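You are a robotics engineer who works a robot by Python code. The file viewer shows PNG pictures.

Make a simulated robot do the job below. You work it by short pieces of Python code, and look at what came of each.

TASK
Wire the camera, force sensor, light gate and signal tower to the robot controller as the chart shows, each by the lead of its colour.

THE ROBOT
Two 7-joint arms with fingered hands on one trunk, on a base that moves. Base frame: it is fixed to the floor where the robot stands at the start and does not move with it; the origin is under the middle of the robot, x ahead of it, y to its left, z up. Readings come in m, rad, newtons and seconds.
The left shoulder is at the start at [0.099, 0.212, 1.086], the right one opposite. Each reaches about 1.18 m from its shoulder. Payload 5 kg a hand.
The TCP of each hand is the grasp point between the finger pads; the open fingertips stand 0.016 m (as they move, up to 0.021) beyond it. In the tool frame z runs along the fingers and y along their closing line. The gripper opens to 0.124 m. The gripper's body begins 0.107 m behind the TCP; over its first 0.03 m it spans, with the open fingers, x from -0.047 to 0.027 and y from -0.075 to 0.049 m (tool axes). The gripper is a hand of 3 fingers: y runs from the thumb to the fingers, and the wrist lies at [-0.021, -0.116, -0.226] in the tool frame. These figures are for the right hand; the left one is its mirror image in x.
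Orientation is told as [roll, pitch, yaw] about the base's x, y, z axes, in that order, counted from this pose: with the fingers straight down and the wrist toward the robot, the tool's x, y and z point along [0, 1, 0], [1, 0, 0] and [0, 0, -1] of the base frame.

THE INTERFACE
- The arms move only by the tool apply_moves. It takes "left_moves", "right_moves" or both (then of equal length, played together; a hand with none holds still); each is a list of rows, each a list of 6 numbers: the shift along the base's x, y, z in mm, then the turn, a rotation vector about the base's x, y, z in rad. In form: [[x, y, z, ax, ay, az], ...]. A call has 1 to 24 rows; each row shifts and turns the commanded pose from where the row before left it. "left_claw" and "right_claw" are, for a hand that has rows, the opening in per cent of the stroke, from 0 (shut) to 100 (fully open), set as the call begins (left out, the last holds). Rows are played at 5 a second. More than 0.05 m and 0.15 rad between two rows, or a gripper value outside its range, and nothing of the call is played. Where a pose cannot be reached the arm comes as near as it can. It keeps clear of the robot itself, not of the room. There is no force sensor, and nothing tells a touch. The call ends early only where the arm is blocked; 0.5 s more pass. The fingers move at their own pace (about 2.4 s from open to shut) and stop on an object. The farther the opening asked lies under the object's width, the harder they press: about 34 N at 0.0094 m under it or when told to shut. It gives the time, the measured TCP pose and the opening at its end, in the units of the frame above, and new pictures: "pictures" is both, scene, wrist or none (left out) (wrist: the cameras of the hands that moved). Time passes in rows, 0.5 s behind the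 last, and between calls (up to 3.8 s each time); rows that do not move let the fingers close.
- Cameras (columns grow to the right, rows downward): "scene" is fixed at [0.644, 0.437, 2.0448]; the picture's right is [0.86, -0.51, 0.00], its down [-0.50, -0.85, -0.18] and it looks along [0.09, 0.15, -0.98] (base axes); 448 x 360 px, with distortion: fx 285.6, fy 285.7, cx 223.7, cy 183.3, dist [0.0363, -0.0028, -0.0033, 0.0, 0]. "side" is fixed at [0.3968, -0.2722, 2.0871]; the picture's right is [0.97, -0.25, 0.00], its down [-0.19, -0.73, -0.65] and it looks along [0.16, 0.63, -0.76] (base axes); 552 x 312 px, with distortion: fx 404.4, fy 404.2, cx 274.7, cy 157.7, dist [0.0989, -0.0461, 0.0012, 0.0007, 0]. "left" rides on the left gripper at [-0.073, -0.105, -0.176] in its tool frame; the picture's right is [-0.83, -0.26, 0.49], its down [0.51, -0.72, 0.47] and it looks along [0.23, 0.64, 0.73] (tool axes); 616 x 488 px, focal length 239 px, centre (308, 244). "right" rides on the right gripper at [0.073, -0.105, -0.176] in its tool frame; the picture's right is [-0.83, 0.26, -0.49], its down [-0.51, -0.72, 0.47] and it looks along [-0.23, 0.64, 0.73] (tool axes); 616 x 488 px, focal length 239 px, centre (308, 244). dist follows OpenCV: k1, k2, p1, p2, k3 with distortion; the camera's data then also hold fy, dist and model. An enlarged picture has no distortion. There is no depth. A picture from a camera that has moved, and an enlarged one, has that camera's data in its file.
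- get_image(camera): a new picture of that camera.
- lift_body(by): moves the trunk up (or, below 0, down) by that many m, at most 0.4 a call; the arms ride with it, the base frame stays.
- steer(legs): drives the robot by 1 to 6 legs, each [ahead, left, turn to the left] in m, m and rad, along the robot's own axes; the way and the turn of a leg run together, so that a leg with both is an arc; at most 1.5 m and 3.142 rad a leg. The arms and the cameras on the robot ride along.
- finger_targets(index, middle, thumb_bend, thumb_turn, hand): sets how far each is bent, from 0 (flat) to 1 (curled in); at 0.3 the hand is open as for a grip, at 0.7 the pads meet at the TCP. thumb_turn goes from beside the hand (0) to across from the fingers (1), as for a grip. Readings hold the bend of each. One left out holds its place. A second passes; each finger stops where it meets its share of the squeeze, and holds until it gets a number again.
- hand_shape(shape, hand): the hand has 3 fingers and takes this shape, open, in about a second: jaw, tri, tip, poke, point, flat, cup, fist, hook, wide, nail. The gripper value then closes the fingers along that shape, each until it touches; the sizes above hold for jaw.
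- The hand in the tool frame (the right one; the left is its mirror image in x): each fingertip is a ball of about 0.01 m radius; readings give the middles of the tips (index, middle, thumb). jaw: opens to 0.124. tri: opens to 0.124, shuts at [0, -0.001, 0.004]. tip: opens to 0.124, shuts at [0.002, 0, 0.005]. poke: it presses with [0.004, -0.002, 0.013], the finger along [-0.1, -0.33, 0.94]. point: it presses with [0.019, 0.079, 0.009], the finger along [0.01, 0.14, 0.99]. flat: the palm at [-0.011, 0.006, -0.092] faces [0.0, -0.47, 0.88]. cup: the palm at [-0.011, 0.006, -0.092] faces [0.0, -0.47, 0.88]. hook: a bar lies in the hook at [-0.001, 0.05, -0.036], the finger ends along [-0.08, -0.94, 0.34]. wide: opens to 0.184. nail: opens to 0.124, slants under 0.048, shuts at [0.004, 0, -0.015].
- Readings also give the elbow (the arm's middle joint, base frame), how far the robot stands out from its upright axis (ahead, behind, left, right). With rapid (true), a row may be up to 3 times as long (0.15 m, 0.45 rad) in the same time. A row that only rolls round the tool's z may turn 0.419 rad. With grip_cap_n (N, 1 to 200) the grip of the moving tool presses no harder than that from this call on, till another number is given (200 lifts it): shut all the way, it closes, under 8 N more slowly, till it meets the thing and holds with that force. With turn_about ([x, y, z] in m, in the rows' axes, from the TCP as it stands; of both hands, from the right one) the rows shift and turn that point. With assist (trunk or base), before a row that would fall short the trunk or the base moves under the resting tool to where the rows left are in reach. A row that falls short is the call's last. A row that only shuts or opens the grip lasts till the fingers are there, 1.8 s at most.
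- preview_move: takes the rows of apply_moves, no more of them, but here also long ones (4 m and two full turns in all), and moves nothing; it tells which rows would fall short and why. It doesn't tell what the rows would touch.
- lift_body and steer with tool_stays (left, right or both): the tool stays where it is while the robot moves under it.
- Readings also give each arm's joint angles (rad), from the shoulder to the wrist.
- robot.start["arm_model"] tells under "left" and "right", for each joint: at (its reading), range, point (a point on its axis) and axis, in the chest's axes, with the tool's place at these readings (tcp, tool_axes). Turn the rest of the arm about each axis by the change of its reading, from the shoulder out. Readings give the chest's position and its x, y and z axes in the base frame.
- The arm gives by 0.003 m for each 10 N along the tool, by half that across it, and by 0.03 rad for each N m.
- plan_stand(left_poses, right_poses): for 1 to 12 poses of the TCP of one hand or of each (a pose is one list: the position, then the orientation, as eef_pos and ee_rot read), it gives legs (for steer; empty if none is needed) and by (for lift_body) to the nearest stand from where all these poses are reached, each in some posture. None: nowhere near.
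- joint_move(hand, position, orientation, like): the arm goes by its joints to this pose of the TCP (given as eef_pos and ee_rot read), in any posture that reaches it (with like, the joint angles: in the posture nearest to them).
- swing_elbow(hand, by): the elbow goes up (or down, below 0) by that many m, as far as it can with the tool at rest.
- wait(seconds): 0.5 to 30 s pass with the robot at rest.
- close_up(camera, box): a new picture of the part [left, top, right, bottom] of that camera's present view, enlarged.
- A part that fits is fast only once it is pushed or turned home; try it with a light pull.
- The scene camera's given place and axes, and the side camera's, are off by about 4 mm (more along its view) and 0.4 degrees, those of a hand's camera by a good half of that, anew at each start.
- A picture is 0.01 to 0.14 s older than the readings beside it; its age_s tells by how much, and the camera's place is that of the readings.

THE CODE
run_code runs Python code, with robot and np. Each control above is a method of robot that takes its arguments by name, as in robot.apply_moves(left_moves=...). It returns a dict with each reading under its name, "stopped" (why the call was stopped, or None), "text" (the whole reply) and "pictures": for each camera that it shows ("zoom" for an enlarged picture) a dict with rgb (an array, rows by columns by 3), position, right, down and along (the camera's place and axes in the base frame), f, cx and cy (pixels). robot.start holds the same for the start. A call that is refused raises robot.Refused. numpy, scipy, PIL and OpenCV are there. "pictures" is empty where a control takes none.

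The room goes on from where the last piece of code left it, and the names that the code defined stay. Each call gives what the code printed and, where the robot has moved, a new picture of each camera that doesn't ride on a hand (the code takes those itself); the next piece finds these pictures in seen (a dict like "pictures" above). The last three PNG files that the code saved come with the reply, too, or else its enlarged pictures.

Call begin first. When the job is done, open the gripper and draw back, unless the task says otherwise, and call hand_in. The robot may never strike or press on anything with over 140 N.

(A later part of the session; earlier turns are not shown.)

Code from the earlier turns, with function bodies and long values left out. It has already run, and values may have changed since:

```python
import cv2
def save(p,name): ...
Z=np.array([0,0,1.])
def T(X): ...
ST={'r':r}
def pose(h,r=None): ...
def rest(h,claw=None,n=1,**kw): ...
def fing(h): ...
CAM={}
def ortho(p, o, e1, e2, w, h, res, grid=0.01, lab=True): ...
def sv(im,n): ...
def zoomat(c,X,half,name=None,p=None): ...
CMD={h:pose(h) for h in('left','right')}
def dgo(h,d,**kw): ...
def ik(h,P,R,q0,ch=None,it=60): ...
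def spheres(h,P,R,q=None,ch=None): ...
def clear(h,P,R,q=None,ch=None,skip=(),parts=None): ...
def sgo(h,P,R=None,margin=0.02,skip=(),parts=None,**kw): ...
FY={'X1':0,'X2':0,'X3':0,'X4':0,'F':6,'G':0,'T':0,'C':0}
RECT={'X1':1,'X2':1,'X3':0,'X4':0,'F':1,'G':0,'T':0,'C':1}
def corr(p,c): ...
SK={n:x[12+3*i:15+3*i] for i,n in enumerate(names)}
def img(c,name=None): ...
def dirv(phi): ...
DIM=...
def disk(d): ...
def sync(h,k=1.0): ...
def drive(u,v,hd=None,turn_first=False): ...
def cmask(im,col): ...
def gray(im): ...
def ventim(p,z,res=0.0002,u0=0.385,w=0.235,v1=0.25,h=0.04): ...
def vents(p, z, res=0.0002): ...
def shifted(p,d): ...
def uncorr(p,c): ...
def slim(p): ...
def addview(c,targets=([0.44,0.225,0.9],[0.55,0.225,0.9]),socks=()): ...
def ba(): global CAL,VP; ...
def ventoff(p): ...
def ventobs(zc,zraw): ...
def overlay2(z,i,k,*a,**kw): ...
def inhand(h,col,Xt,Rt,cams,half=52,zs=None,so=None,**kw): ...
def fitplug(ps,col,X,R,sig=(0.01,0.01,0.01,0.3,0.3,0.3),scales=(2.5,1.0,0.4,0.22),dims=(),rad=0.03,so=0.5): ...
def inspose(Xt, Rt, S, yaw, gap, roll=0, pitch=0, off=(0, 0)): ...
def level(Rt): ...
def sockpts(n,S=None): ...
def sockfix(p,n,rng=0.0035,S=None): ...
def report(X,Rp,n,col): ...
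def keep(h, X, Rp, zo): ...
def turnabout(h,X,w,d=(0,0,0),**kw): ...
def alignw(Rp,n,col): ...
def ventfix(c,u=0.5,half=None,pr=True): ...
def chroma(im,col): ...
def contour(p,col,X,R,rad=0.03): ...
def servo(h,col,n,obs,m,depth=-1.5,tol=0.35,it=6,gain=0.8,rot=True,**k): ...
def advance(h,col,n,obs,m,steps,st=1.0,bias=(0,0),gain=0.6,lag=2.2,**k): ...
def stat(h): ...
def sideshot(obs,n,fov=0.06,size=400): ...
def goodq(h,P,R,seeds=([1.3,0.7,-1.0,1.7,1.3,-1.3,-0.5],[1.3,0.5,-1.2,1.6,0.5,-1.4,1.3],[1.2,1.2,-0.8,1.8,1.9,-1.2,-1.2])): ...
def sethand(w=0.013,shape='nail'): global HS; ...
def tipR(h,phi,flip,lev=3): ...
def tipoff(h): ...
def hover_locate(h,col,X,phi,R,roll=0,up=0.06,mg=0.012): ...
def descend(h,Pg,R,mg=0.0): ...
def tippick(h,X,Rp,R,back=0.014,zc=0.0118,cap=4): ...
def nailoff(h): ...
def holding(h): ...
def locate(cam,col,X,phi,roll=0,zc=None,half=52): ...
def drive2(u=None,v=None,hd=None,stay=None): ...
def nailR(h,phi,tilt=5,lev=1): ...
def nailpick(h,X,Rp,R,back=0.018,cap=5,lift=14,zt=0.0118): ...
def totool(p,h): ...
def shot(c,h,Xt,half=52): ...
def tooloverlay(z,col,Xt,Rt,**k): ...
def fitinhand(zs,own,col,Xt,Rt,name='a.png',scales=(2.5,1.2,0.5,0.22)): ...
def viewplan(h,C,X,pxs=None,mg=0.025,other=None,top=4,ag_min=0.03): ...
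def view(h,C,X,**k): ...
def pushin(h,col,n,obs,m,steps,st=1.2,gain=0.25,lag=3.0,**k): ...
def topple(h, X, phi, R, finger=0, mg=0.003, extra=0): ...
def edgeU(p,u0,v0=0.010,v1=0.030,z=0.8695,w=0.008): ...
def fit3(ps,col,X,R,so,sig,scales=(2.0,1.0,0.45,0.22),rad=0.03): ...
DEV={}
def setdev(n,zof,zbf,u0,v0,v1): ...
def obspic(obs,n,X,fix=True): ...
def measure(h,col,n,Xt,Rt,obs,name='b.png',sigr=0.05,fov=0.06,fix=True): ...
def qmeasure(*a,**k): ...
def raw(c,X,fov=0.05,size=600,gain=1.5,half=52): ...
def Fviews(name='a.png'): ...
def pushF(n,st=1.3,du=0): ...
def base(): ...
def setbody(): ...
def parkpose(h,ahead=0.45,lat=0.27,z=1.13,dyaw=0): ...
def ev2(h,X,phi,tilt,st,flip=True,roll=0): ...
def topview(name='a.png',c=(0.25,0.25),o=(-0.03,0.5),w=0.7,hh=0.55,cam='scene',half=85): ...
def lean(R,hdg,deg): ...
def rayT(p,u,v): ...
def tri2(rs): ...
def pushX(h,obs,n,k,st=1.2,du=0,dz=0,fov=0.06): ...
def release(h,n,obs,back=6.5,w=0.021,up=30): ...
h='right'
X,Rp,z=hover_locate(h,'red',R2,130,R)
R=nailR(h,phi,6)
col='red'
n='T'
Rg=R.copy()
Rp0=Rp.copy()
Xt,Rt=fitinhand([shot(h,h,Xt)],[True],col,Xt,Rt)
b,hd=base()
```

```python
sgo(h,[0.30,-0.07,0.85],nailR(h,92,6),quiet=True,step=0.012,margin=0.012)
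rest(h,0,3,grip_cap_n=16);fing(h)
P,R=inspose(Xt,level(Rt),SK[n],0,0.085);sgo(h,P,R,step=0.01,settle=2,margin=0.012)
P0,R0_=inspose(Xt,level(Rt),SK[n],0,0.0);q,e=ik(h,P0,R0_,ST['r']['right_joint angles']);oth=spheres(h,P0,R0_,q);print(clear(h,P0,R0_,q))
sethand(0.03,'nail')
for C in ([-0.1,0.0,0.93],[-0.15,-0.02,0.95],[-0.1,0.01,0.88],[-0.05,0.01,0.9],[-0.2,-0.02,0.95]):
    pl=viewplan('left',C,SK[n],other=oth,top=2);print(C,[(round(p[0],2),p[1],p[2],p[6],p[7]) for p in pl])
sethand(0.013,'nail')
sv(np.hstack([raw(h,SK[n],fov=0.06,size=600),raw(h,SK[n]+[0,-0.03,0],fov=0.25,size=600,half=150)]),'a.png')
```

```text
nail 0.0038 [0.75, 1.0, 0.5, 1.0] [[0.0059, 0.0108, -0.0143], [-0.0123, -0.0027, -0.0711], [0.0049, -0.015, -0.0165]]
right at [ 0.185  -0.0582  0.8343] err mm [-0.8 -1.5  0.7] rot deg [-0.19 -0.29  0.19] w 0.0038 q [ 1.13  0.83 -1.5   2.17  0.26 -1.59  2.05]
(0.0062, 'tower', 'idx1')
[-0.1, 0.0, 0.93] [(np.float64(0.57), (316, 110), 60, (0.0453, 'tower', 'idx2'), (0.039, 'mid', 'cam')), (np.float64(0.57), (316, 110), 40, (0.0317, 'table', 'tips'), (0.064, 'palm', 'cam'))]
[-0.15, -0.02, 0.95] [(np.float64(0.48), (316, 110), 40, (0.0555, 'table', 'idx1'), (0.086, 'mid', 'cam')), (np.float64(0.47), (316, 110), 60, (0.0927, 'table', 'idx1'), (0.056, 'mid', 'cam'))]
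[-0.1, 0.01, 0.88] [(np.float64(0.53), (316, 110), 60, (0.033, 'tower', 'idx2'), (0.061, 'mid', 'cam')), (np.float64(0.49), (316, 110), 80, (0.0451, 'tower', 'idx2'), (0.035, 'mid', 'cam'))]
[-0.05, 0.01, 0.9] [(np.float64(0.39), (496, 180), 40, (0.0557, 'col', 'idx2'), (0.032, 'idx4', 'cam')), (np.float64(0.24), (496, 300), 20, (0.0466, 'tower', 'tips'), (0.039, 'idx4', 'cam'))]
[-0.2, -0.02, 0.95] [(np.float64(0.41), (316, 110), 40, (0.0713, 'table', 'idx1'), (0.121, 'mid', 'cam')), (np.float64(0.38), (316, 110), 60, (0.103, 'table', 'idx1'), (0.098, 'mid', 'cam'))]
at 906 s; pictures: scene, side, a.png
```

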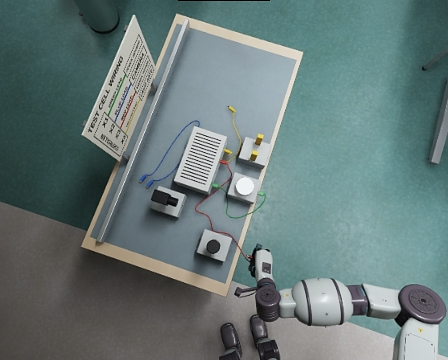

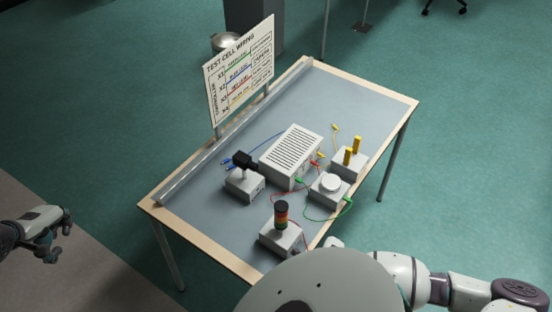

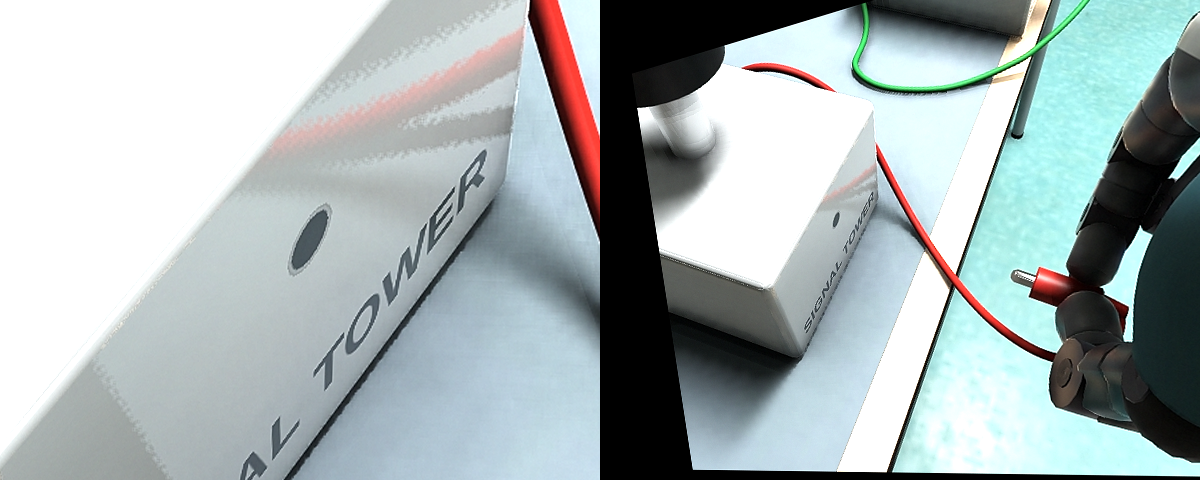

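```python
sethand(0.03,'nail');print(view('left',[-0.12,-0.01,0.935],SK[n],other=oth));sethand(0.013,'nail')
sv(np.hstack([raw('left',SK[n]+[0,-0.04,0.0],fov=0.16,size=600,half=80,gain=1.1),raw('left',SK[n],fov=0.05,size=600,gain=1.1)]),'a.png')
```

```text
no: left hand would fall short: row 4, 5, 6, 7, 8, 9, 10, 11 (row 4: joint 4 at its end (1 is 
left at [-0.1683  0.3153  1.0183] err mm [-161.6  169.3  180.5] rot deg [-18.48  -1.63  16.53] w 0.0318 q [ 1.96  1.66 -2.05  2.51  0.56 -0.98  0.87]
clock: 908.7
left_eef_pos: [0.1954, 0.3487, 1.0183]
left_ee_rot: [0.231, -0.094, 1.062]
left_gripper_width: 0.0318
left_shape: nail
left_bend: [0.71, 0.93, 0.5, 1.0]
left_fingertips: [[-0.0054, 0.0259, -0.014], [0.0128, -0.0052, -0.0574], [-0.0024, -0.0256, -0.0162]]
left_joint angles: [1.963, 1.655
Traceback (most recent call last):
  File "code166", line 1, in <module>
    sethand(0.03,'nail');print(view('left',[-0.12,-0.01,0.935],SK[n],other=oth));sethand(0.013,'nail')
                               ~~~~^^^^^^^^^^^^^^^^^^^^^^^^^^^^^^^^^^^^^^^^^^^^
  File "code101", line 24, in view
    sgo(h,P,R,settle=2,margin=0.015);print('view',px,ro,c,ag);return True
    ~~~^^^^^^^^^^^^^^^^^^^^^^^^^^^^^
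  File "code22", line 20, in sgo
    return go(h,P,R,**kw)
  File "code22", line 8, in go
    print(r['text'][:300]);CMD[h]=(p1,Rb);raise RuntimeError('fell short')
                                          ^^^^^^^^^^^^^^^^^^^^^^^^^^^^^^^^
RuntimeError: fell short
at 909 s; pictures: scene, side
```

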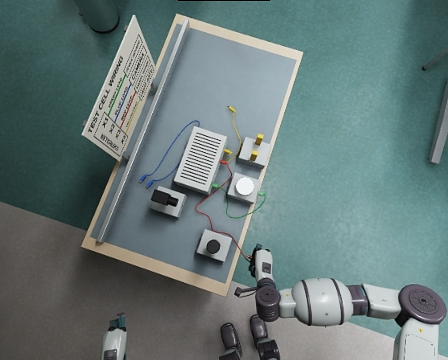

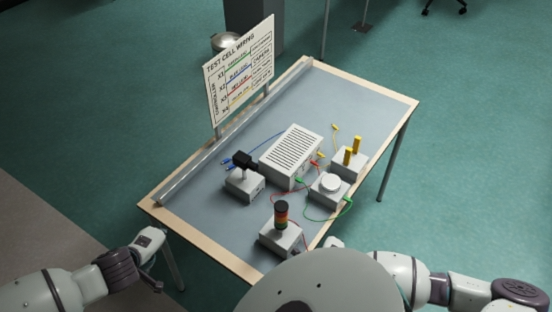

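```python
drive2(-0.48,-0.33,stay='right')
sethand(0.03,'nail')
P0,R0_=inspose(Xt,level(Rt),SK[n],0,0.0);q,e=ik(h,P0,R0_,ST['r']['right_joint angles']);oth=spheres(h,P0,R0_,q);print(q,e)
for C in ([-0.1,0.0,0.93],[-0.12,-0.01,0.935],[-0.1,0.0,0.89]):
    pl=viewplan('left',C,SK[n],other=oth,top=2);print(C,[(round(p[0],2),p[1],p[2],p[5].round(2),p[6],p[7]) for p in pl])
sv(np.zeros((8,8,3),np.uint8),'a.png')
```

```text
drive None [-0.4845 -0.3288  0.    ] 34.1 [-0.3017  0.2419  1.0173] [ 0.1806 -0.0605  0.8336] [ 1.24  0.74 -1.45  1.84  0.39 -1.4   1.88]
[ 1.2788  0.5607 -1.4401  1.6663  0.4143 -1.4069  1.8611] 8.591308747357498e-05
[-0.1, 0.0, 0.93] [(np.float64(0.85), (426, 240), 0, array([ 1.48,  0.76, -2.02,  1.92, -0.66, -1.11,  2.04]), (0.0496, 'table', 'thumb1'), (0.039, 'idx4', 'cam')), (np.float64(0.85), (496, 300), 0, array([ 1.44,  0.76, -2.03,  1.91, -0.89, -1.35,  2.19]), (0.0835, 'table', 'thumb1'), (0.045, 'idx2', 'cam'))]
[-0.12, -0.01, 0.935] [(np.float64(0.87), (426, 240), 0, array([ 1.49,  0.79, -2.05,  1.98, -0.67, -1.17,  2.02]), (0.0572, 'table', 'thumb1'), (0.044, 'idx3', 'cam')), (np.float64(0.86), (496, 180), 0, array([ 1.51,  0.77, -2.09,  2.03, -0.46, -1.46,  2.  ]), (0.0668, 'table', 'thumb1'), (0.092, 'idx4', 'cam'))]
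[-0.1, 0.0, 0.89] [(np.float64(0.84), (496, 300), 0, array([ 1.37,  0.72, -2.03,  1.81, -1.04, -1.44,  2.3 ]), (0.0619, 'table', 'thumb1'), (0.052, 'idx2', 'cam')), (np.float64(0.82), (496, 180), 20, array([ 1.48,  0.71, -2.11,  1.92, -0.71, -1.51,  1.84]), (0.0588, 'table', 'thumb1'), (0.061, 'idx3', 'cam'))]
at 913 s; pictures: scene, side, a.png
```

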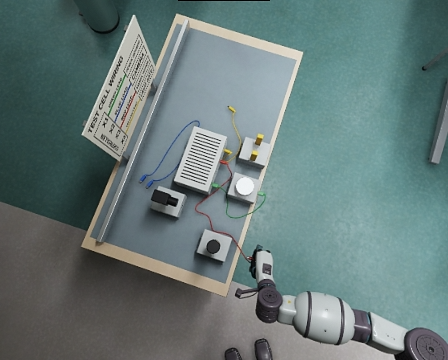

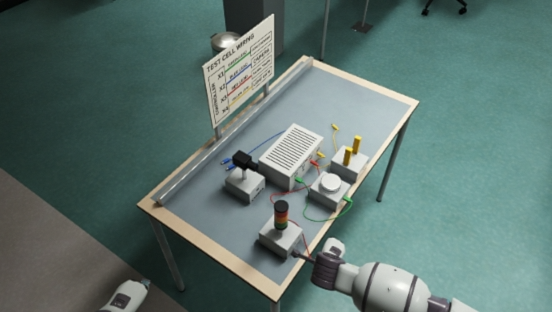

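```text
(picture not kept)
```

```python
sgo('left',CMD['left'][0]+[0.12,-0.03,-0.02],quiet=True)
print(view('left',[-0.11,-0.015,0.91],SK[n],other=oth,pxs=[(190,240),(120,180),(120,300)]));sethand(0.013,'nail')
sv(np.hstack([raw('left',SK[n]+[0,-0.04,0.0],fov=0.16,size=600,half=80,gain=1.1),raw('left',SK[n],fov=0.05,size=600,gain=1.1)]),'a.png')
```

```text
left at [0.0123 0.1645 0.9166] err mm [-0.3  1.8 -0.2] rot deg [ 0.08 -0.01  0.3 ] w 0.0318 q [ 1.47  0.73 -2.06  2.   -0.65 -1.54  1.71]
view (496, 180) 20 (0.0807, 'table', 'thumb1') (0.054, 'idx2', 'cam')
True
at 917 s; pictures: scene, side, a.png
```

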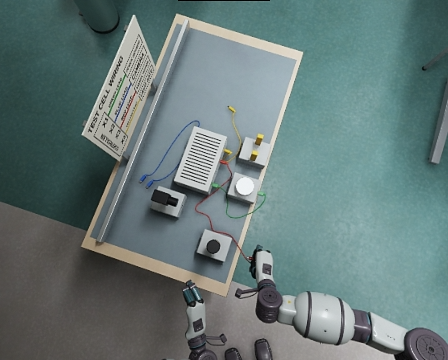

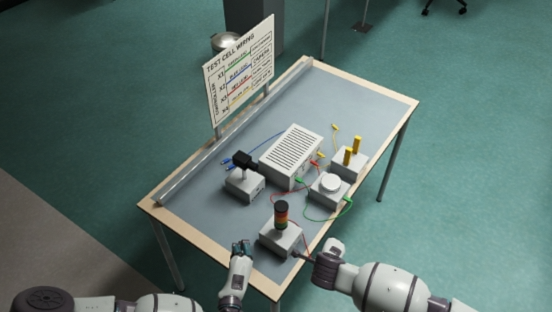

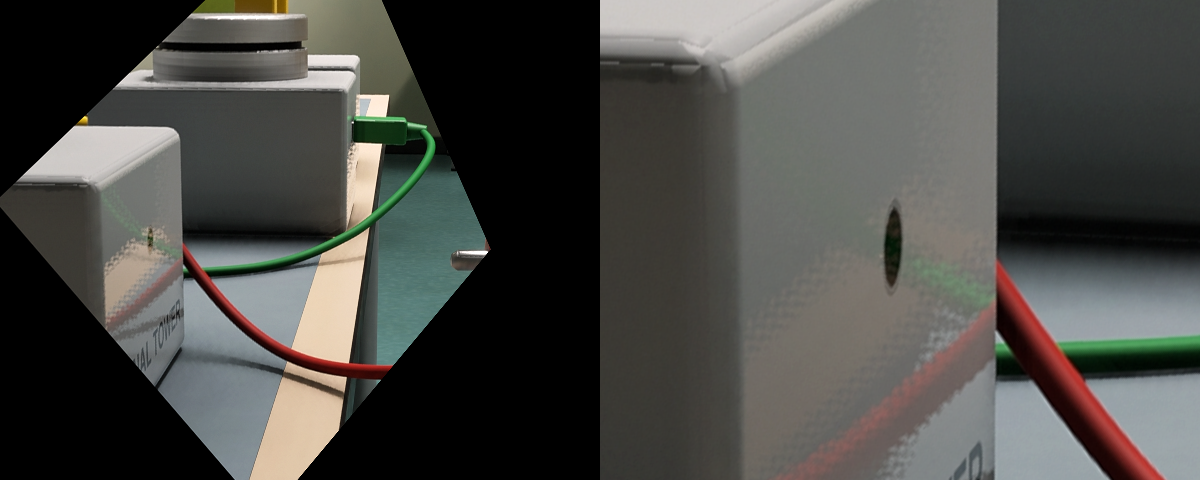

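```python
zo=zoomat(h,SK[n]+[0.02,0.01,0.012],75);zof,d,s=sockfix(zo,n);print('own',d,s)
zb=zoomat('left',SK[n]+[0,-0.01,0],52);zbf,d,s=sockfix(zb,n);print('obs',d,s)
setdev(n,zof,zbf,0.231,0.056,0.076)
zz=zoomat(h,SK[n]+[0.0,0.03,0.02],120)
a=ortho(zz,[0.12,0.13,0.8695],[1,0,0],[0,-1,0],0.13,0.10,0.0002)
b=ortho(zz,[0.12,0.10,0.8005],[1,0,0],[0,-1,0],0.13,0.10,0.0002)
sv(np.hstack([a,b]),'a.png')
```

```text
own [0.  0.9] 0.76
obs [-0.6  0.4] 0.84
edge (np.float64(0.2307229383472271), np.float32(18.387314))
at 917 s; pictures: a.png
```

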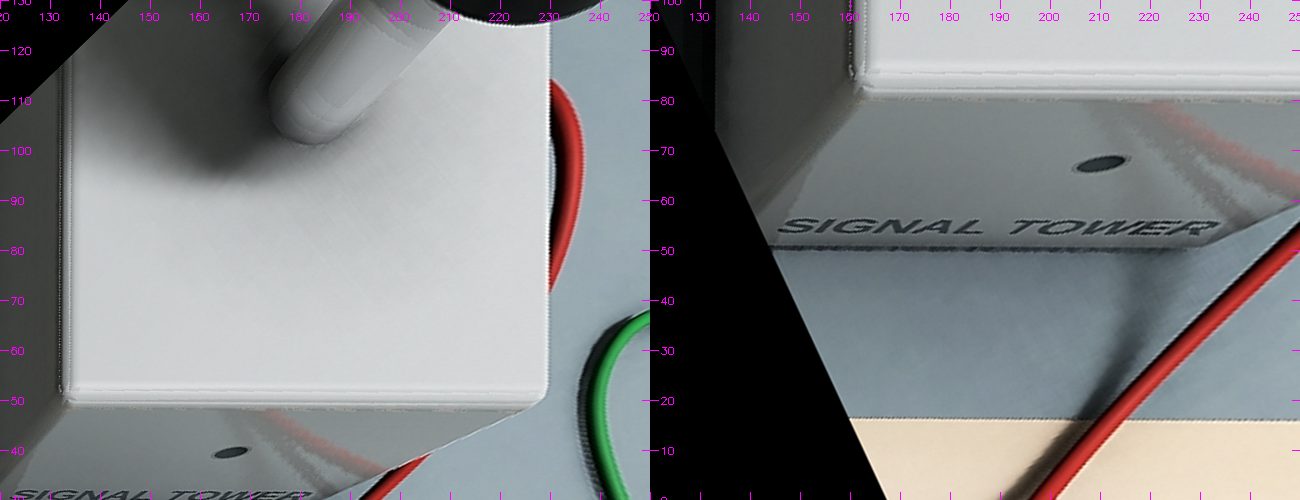

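```python
FY['T']=-0.2
P,R=inspose(Xt,level(Rt),SK[n],FY[n],0.03);sgo(h,P,R,step=0.006,settle=2,margin=0.01);sync(h)
Xt,Rt=fitinhand([shot(h,h,Xt),shot('left',h,Xt)],[True,False],col,Xt,Rt);Rt=level(Rt)
P,R=inspose(Xt,Rt,SK[n],FY[n],0.015);sgo(h,P,R,step=0.004,settle=2,margin=0.003)
m=measure(h,col,n,Xt,Rt,'left')
```

```text
right at [ 0.1864 -0.0017  0.8352] err mm [ 0.6 -0.1  1.6] rot deg [-0.07 -0.11  0.33] w 0.0033 q [ 1.27  0.62 -1.44  1.73  0.41 -1.41  1.86]
[23.0838 -2.5659 -3.3506] (173, 0.46, array([-0. ,  0. , -0.2, -0.4]))
[[ 0.9806 -0.076   0.1805]
 [-0.0772 -0.997  -0.0001]
 [ 0.18   -0.0138 -0.9836]]
right at [0.184  0.0121 0.8359] err mm [ 0.6 -0.6 -1.8] rot deg [-0.03 -0.05 -0.45] w 0.0033 q [ 1.26  0.57 -1.42  1.7   0.4  -1.48  1.92]
edge (np.float64(0.23143311653470644), np.float32(17.83847))
obs fix [ 0.  -0.1] 0.68
([78, 95], 0.42) [[0.0, -0.1, 0.0], [-0.0, 0.0, 0.0]]
T tip: side -0.8 up -0.3 depth -6.7 | body: side -0.8 up -0.4 gap 15.7 | yaw/pitch/roll [-0.2  0.6 -0.1]
at 921 s; pictures: scene, side, a.png, b.png
```

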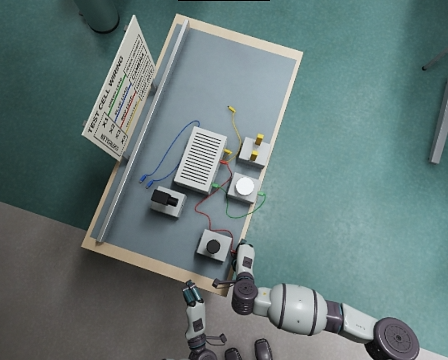

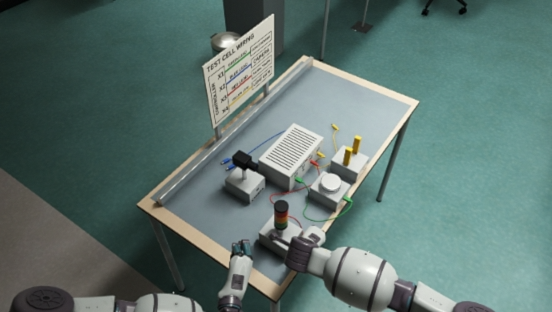

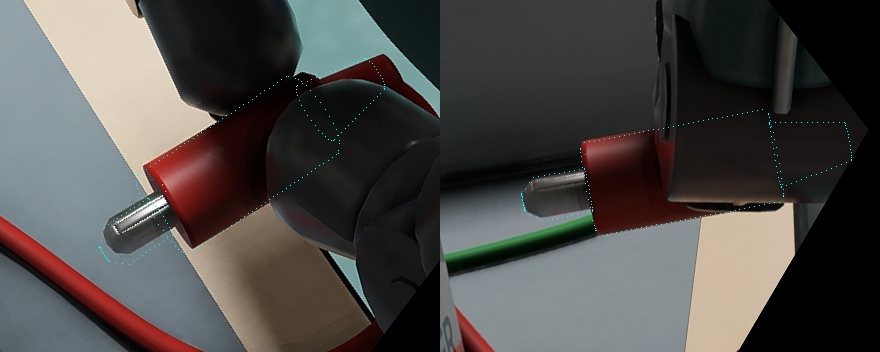

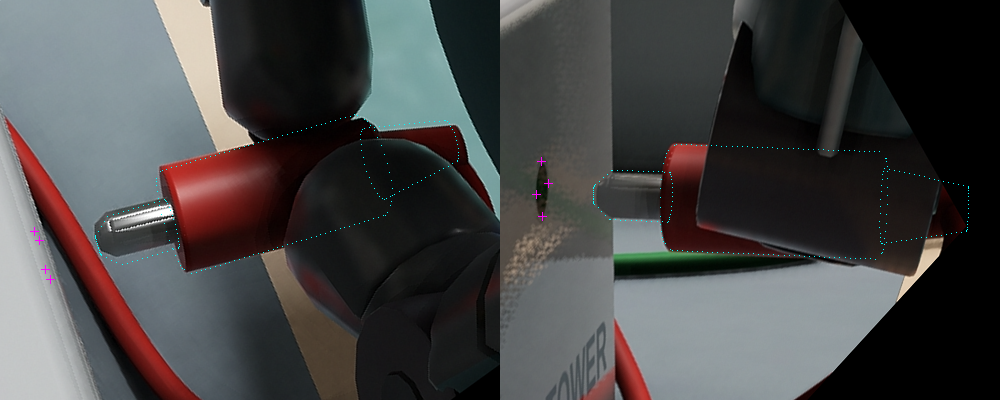

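```python
m=qmeasure(h,col,n,m['Xt'],m['Rt'],'left',sigr=0.15)
m=servo(h,col,n,'left',m,depth=-2.2,it=4,rot=False,sigr=0.1)
```

```text
T tip: side -1.1 up 0.3 depth -6.6 | body: side -0.9 up -0.1 gap 15.6 | yaw/pitch/roll [ 0.7  2.7 -0.1] 0.2314
T tip: side 0.1 up -0.5 depth -4.1 | body: side -0.2 up -0.5 gap 13.1 | yaw/pitch/roll [-2.1 -0.1 -0. ] 0.2325
T tip: side -1.3 up 1.5 depth -1.4 | body: side -1.1 up 0.2 gap 10.3 | yaw/pitch/roll [ 1.1  8.2 -0.2] 0.2319
T tip: side 1.0 up -0.5 depth -2.3 | body: side 1.1 up -1.4 gap 11.3 | yaw/pitch/roll [ 0.9  5.9 -0.2] 0.2304
T tip: side -0.1 up 0.9 depth -2.7 | body: side 0.1 up -0.2 gap 11.6 | yaw/pitch/roll [ 1.8  7.4 -0.3] 0.2312
at 924 s; pictures: scene, side, b.png
```

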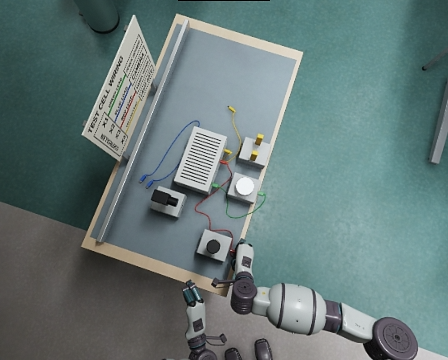

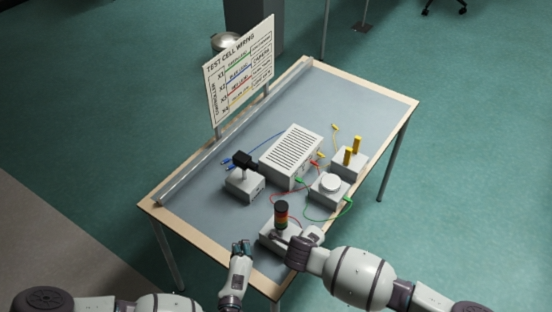

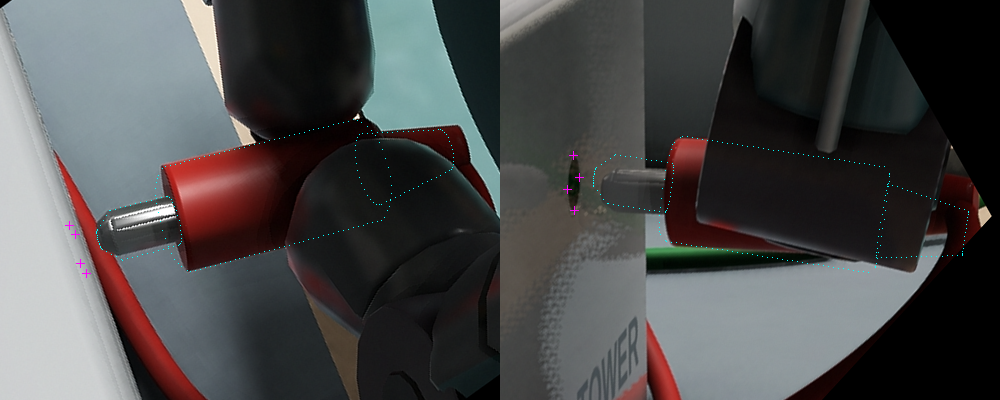

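```python
def axview(p,n,L=0.05,W=0.026,res=0.00005,gain=1.4,col=None):
    a=dirv(90+FY[n]);S=SK[n];v=S-a*0.01-T(p['position']);b=np.cross(a,v);b/=np.linalg.norm(b)
    if b[2]<0:b=-b
    im=ortho(p,S+a*0.008+b*W/2,-a,-b,L,W,res,grid=0);im=np.clip(im*gain,0,255).astype(np.uint8).copy();Hh=im.shape[0]
    D=DIM['flat' if RECT[n] else 'round'];e=dirv(FY[n])
    hp,hb=((D['pw']*abs(b@e)+D['ph']*b[2])/2,(D['W']*abs(b@e)+D['H']*b[2])/2) if RECT[n] else (D['pd']/2,D['D']/2)
    for off,c in ((hp,(0,255,255)),(-hp,(0,255,255)),(hb,(255,255,0)),(-hb,(255,255,0))):
        y=int(round(Hh/2+off/res))
        for x in range(0,im.shape[1],10): im[y,x:x+4]=c
    for k in range(-5,41,1):
        x=int(round((0.008+k/1000)/res));cv2.line(im,(x,0),(x,16 if k%5==0 else 6),(255,0,255),1)
        if k%5==0: cv2.putText(im,str(k),(x-6,32),0,0.45,(255,0,255),1)
    x=int(0.008/res)
    for y in range(0,Hh,10): im[y:y+4,x]=(255,0,255)
    cv2.putText(im,'up in picture = U %.2f z %.2f'%(b@e,b[2]),(5,Hh-8),0,0.5,(255,0,255),1)
    return im
def pics(h,n,obs,fix=True):
    X=SK[n]-dirv(90+FY[n])*0.015;zo0=zoomat(h,X,52)
    if n[0]=='X': return corr(zo0,ventfix(h,SK[n][0]-0.02,pr=False)),corr(zoomat(obs,X,52),ventfix(obs,SK[n][0]-0.04,pr=False))
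    D=DEV[n];e=edgeU(zoomat(h,[D['u'],np.mean(D['v']),0.8695],52),D['u'],*D['v'])
    print('edge',e and round(e[0],4));return (shifted(zo0,[e[0]-D['u'],0,0]) if e else zo0),obspic(obs,n,X,fix)
def look2(h,n,obs,name='a.png',fix=True,res=0.00005):
    zo,zb=pics(h,n,obs,fix);sv(np.vstack([axview(zo,n,res=res),axview(zb,n,res=res)]),name)
    print('meas-cmd',((pose(h)[0]-CMD[h][0])*1000).round(1),pose(h)[0].round(4))
look2(h,n,'left')
```

```text
edge 0.2313
obs fix [ 0.1 -0.6] 0.43
meas-cmd [ 0.3 -1.  -0.7] [0.1846 0.0161 0.8363]
at 924 s; pictures: a.png
```

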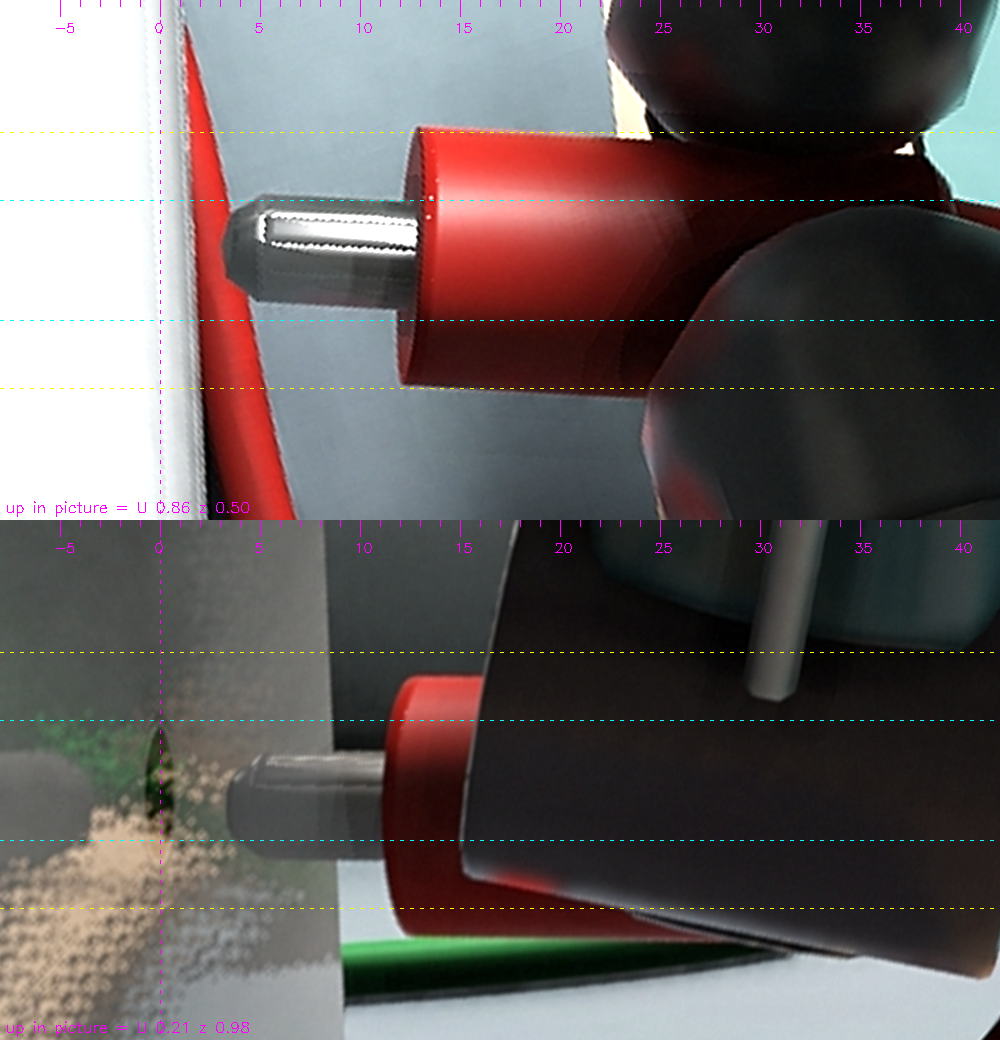

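```python
def fixup(h,n,obs,eo,eb,dv=0,ao=0,ab=0,gap=3.0,g=0.9):
    # eo,eb: pin tip offset (mm, up in picture) in own / observer view; ao,ab: tip-up angle (deg) in these views
    a=dirv(90+FY[n]);e=dirv(FY[n]);M=[]
    for c in (h,obs):
        P,R=pose(c);C=P+R@CAM[c][0];b=np.cross(a,SK[n]-a*0.01-C);b/=np.linalg.norm(b);b*=np.sign(b[2]);M.append([b@e,b[2]])
    d=np.linalg.solve(M,[eo,eb]);t=np.linalg.solve(M,np.radians([ao,ab]));print('off',d.round(2),'ang',np.degrees(t).round(1))
    w=np.cross(e*t[0]+Z*t[1],a)
    turnabout(h,SK[n]-a*gap/1000,w,-(e*d[0]+Z*d[1])*g+a*dv,step=0.002,astep=0.03,settle=1,quiet=True)
fixup(h,n,'left',0.6,-1.15,dv=1.0,ao=2.9)
look2(h,n,'left',fix=False)
```

```text
off [ 1.54 -1.52] ang [ 3.8 -0.8]
edge 0.2308
meas-cmd [ 0.2 -0.2 -1.5] [0.1852 0.0183 0.8364]
at 925 s; pictures: scene, side, a.png
```

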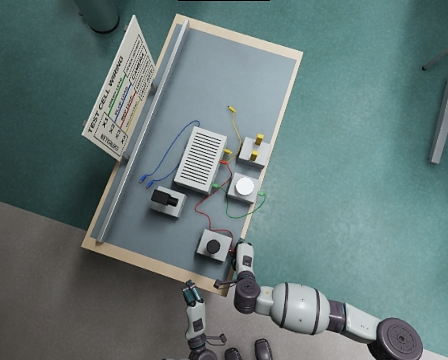

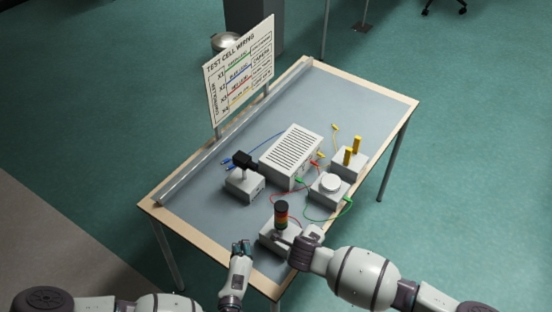

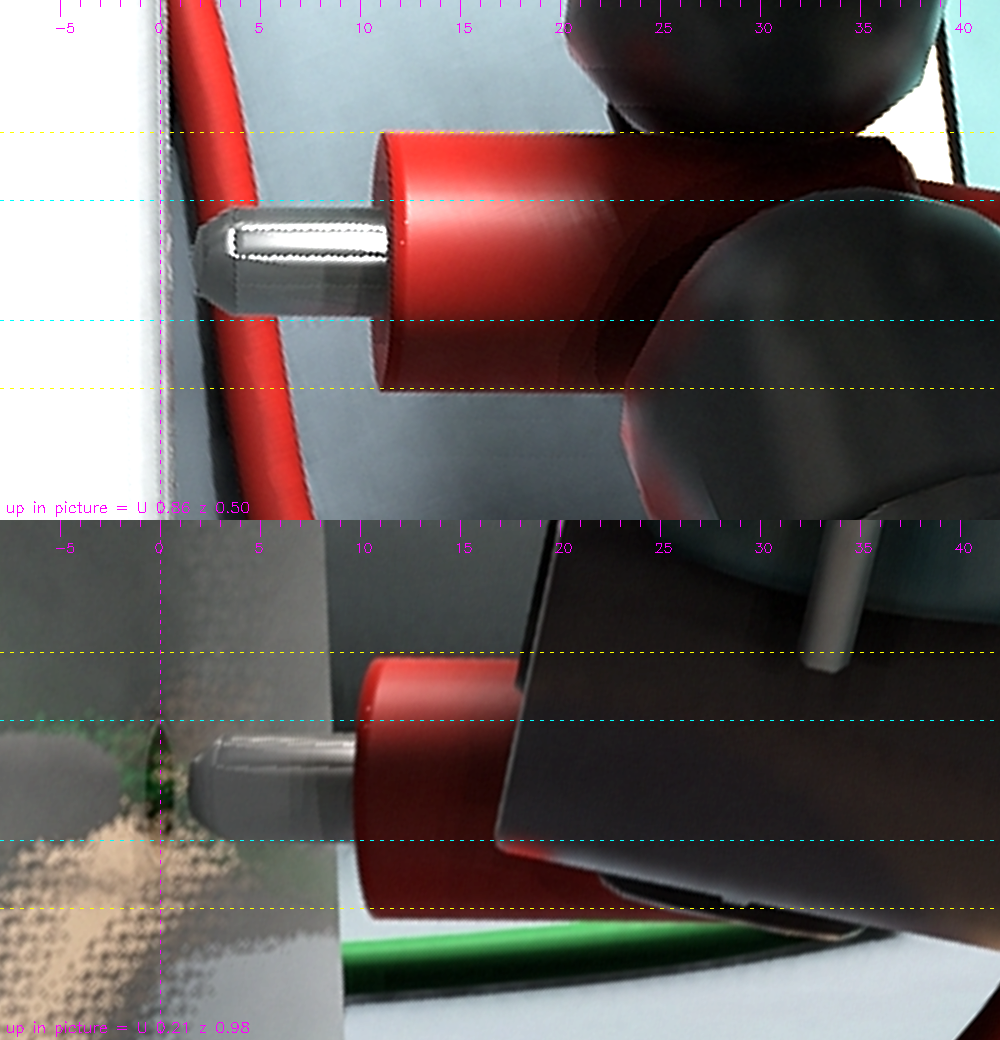

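```python
for j in range(4): dgo(h,dirv(90+FY[n])*1.0,step=0.002,quiet=True)
look2(h,n,'left',fix=False)
```

```text
edge 0.2328
meas-cmd [-0.7 -1.5 -1.1] [0.1843 0.0209 0.8368]
at 926 s; pictures: scene, side, a.png
```

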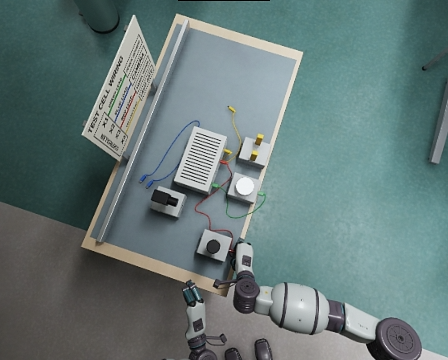

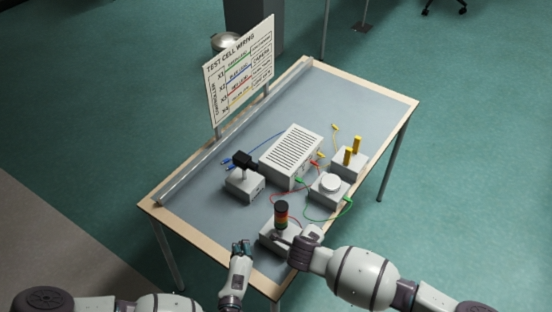

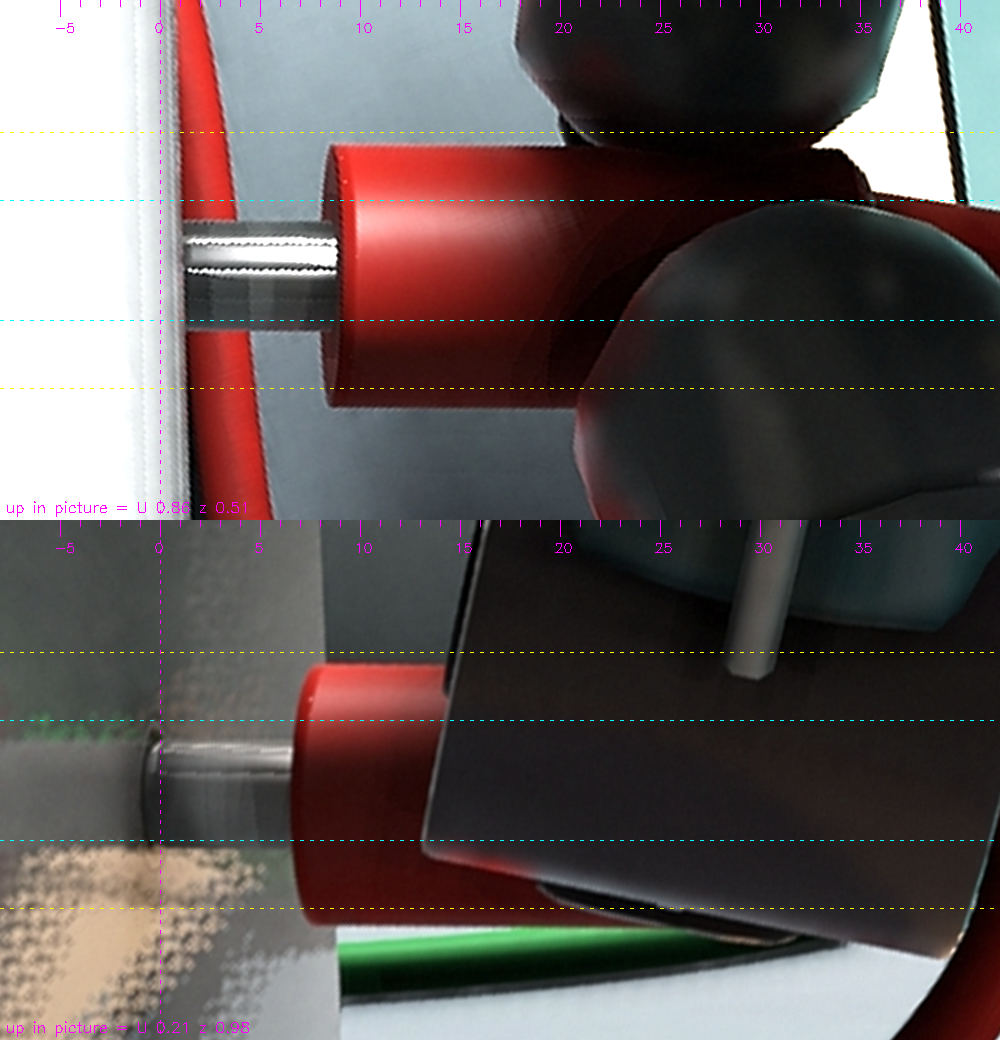

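```python
dgo(h,[0.5,1.0,0],step=0.002,quiet=True)
for j in range(2): dgo(h,dirv(90+FY[n])*1.1,step=0.002,quiet=True)
look2(h,n,'left',fix=False)
```

```text
edge 0.2313
meas-cmd [-0.3 -2.5 -2.4] [0.1852 0.0231 0.8355]
at 928 s; pictures: scene, side, a.png
```

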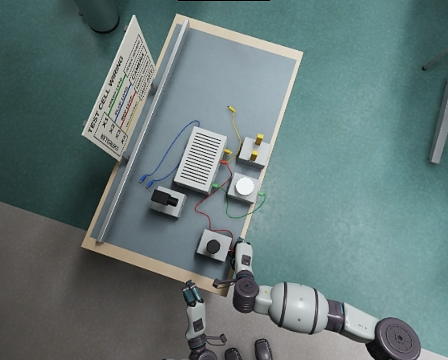

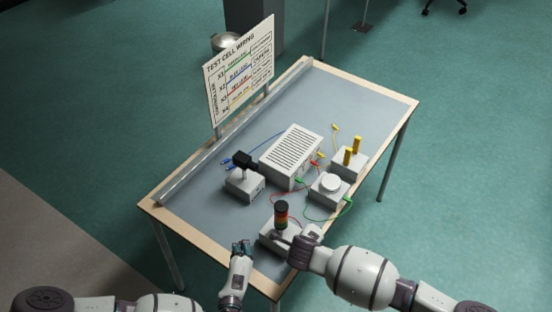

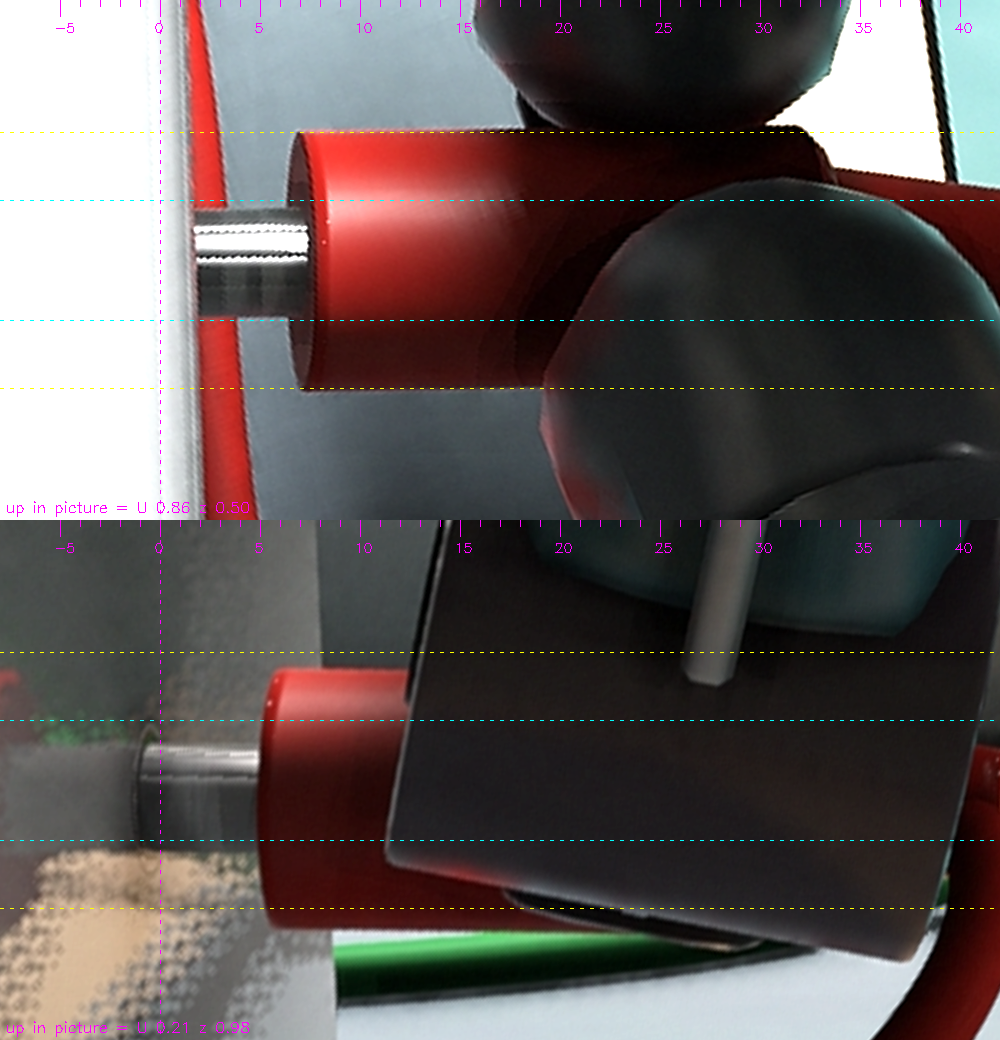

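```python
dgo(h,[0,1.0,0.3],step=0.002,quiet=True);rest(h,0,2,grip_cap_n=20)
pushX(h,'left',n,3,st=1.2)
look2(h,n,'left','b.png',fix=False,res=0.00007)
```

```text
0 meas-cmd [ 0.8 -3.5 -2.4] [0.1863 0.0243 0.8358] [[5.9, 10.8, -14.3], [1.3, -15.2, -16.0]]
1 meas-cmd [ 1.8 -4.2 -2. ] [0.1872 0.0248 0.8362] [[5.9, 10.8, -14.3], [1.3, -15.2, -16.0]]
2 meas-cmd [ 1.3 -2.9 -2.5] [0.1868 0.0273 0.8357] [[5.9, 10.8, -14.3], [1.4, -15.5, -15.4]]
edge 0.2309
meas-cmd [ 1.3 -2.9 -2.5] [0.1868 0.0273 0.8357]
at 931 s; pictures: scene, side, a.png, b.png
```

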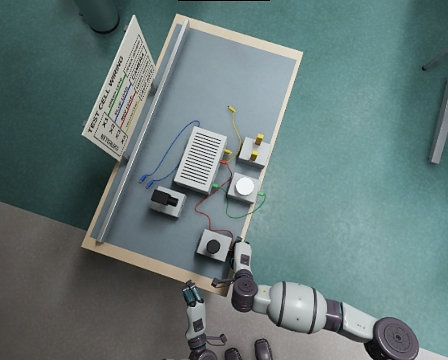

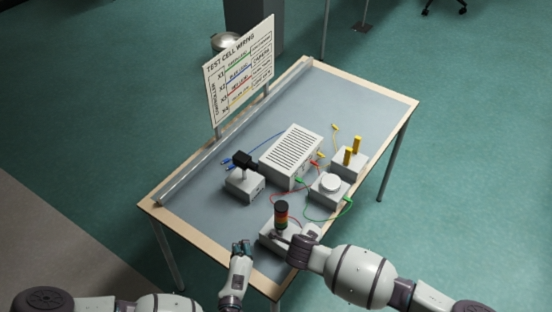

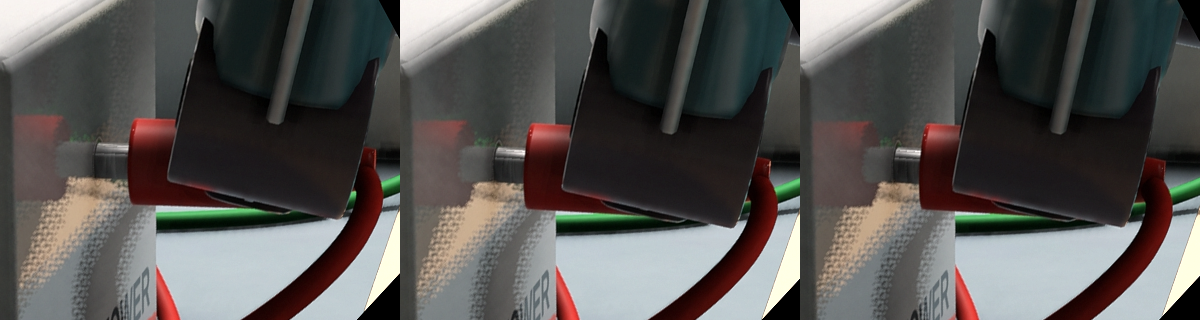

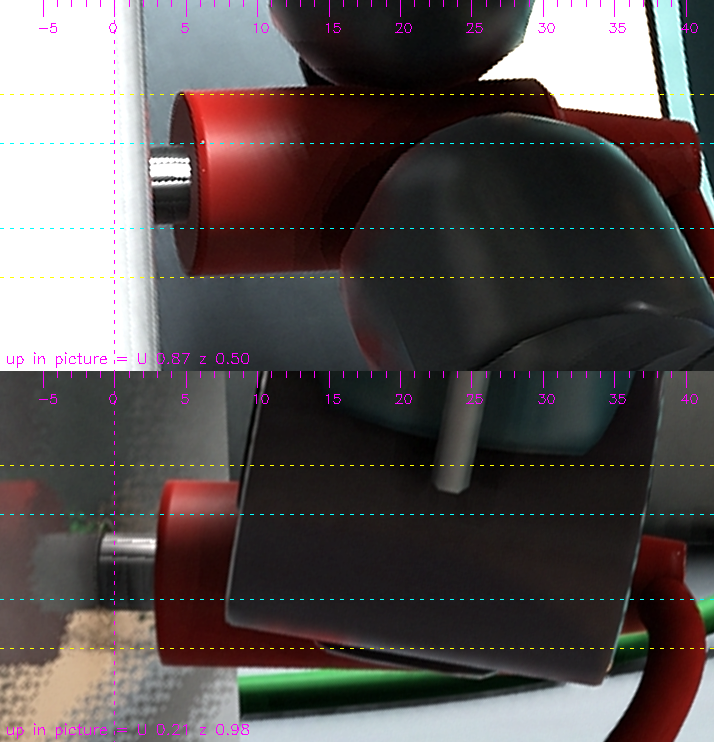

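```python
pushX(h,'left',n,4,st=1.2,du=-0.4)
```

```text
0 meas-cmd [ 2.1 -3.6 -1.9] [0.1872 0.0278 0.8363] [[5.9, 10.8, -14.3], [1.4, -15.5, -15.4]]
1 meas-cmd [ 0.7 -2.5 -1. ] [0.1859 0.0301 0.8372] [[5.9, 10.8, -14.3], [2.3, -14.7, -16.1]]
2 meas-cmd [ 0.7 -2.7 -1. ] [0.1858 0.0311 0.8372] [[6.1, 9.8, -14.1], [1.6, -14.1, -15.9]]
3 meas-cmd [ 0.7 -3.  -1.8] [0.1858 0.0321 0.8364] [[6.1, 9.8, -14.1], [1.6, -14.1, -15.9]]
at 933 s; pictures: scene, side, a.png
```

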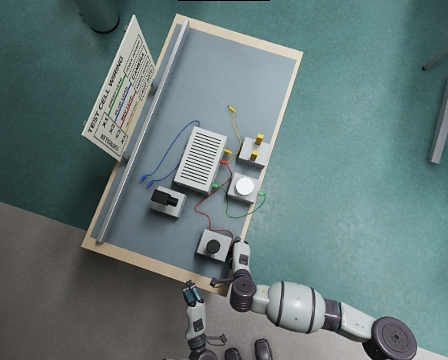

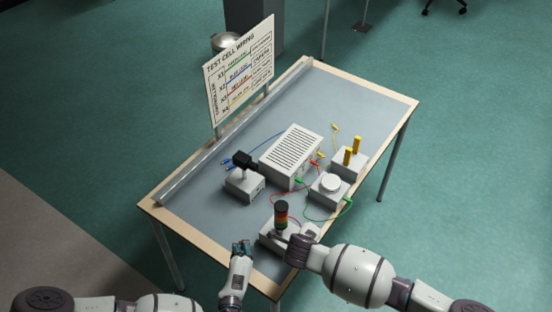

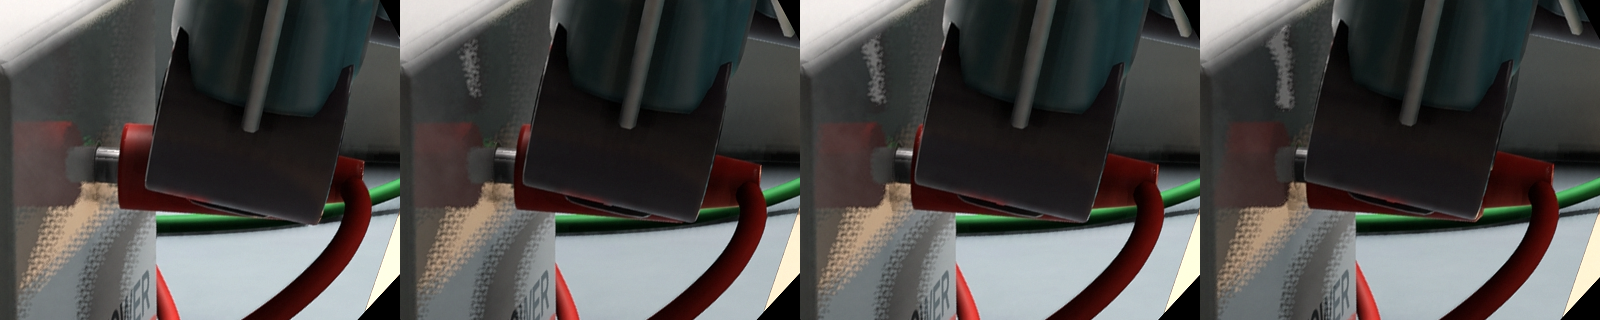

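```python
look2(h,n,'left','b.png',fix=False,res=0.00006)
```

```text
edge 0.2336
meas-cmd [ 0.7 -3.  -1.8] [0.1858 0.0321 0.8364]
at 933 s; pictures: b.png
```

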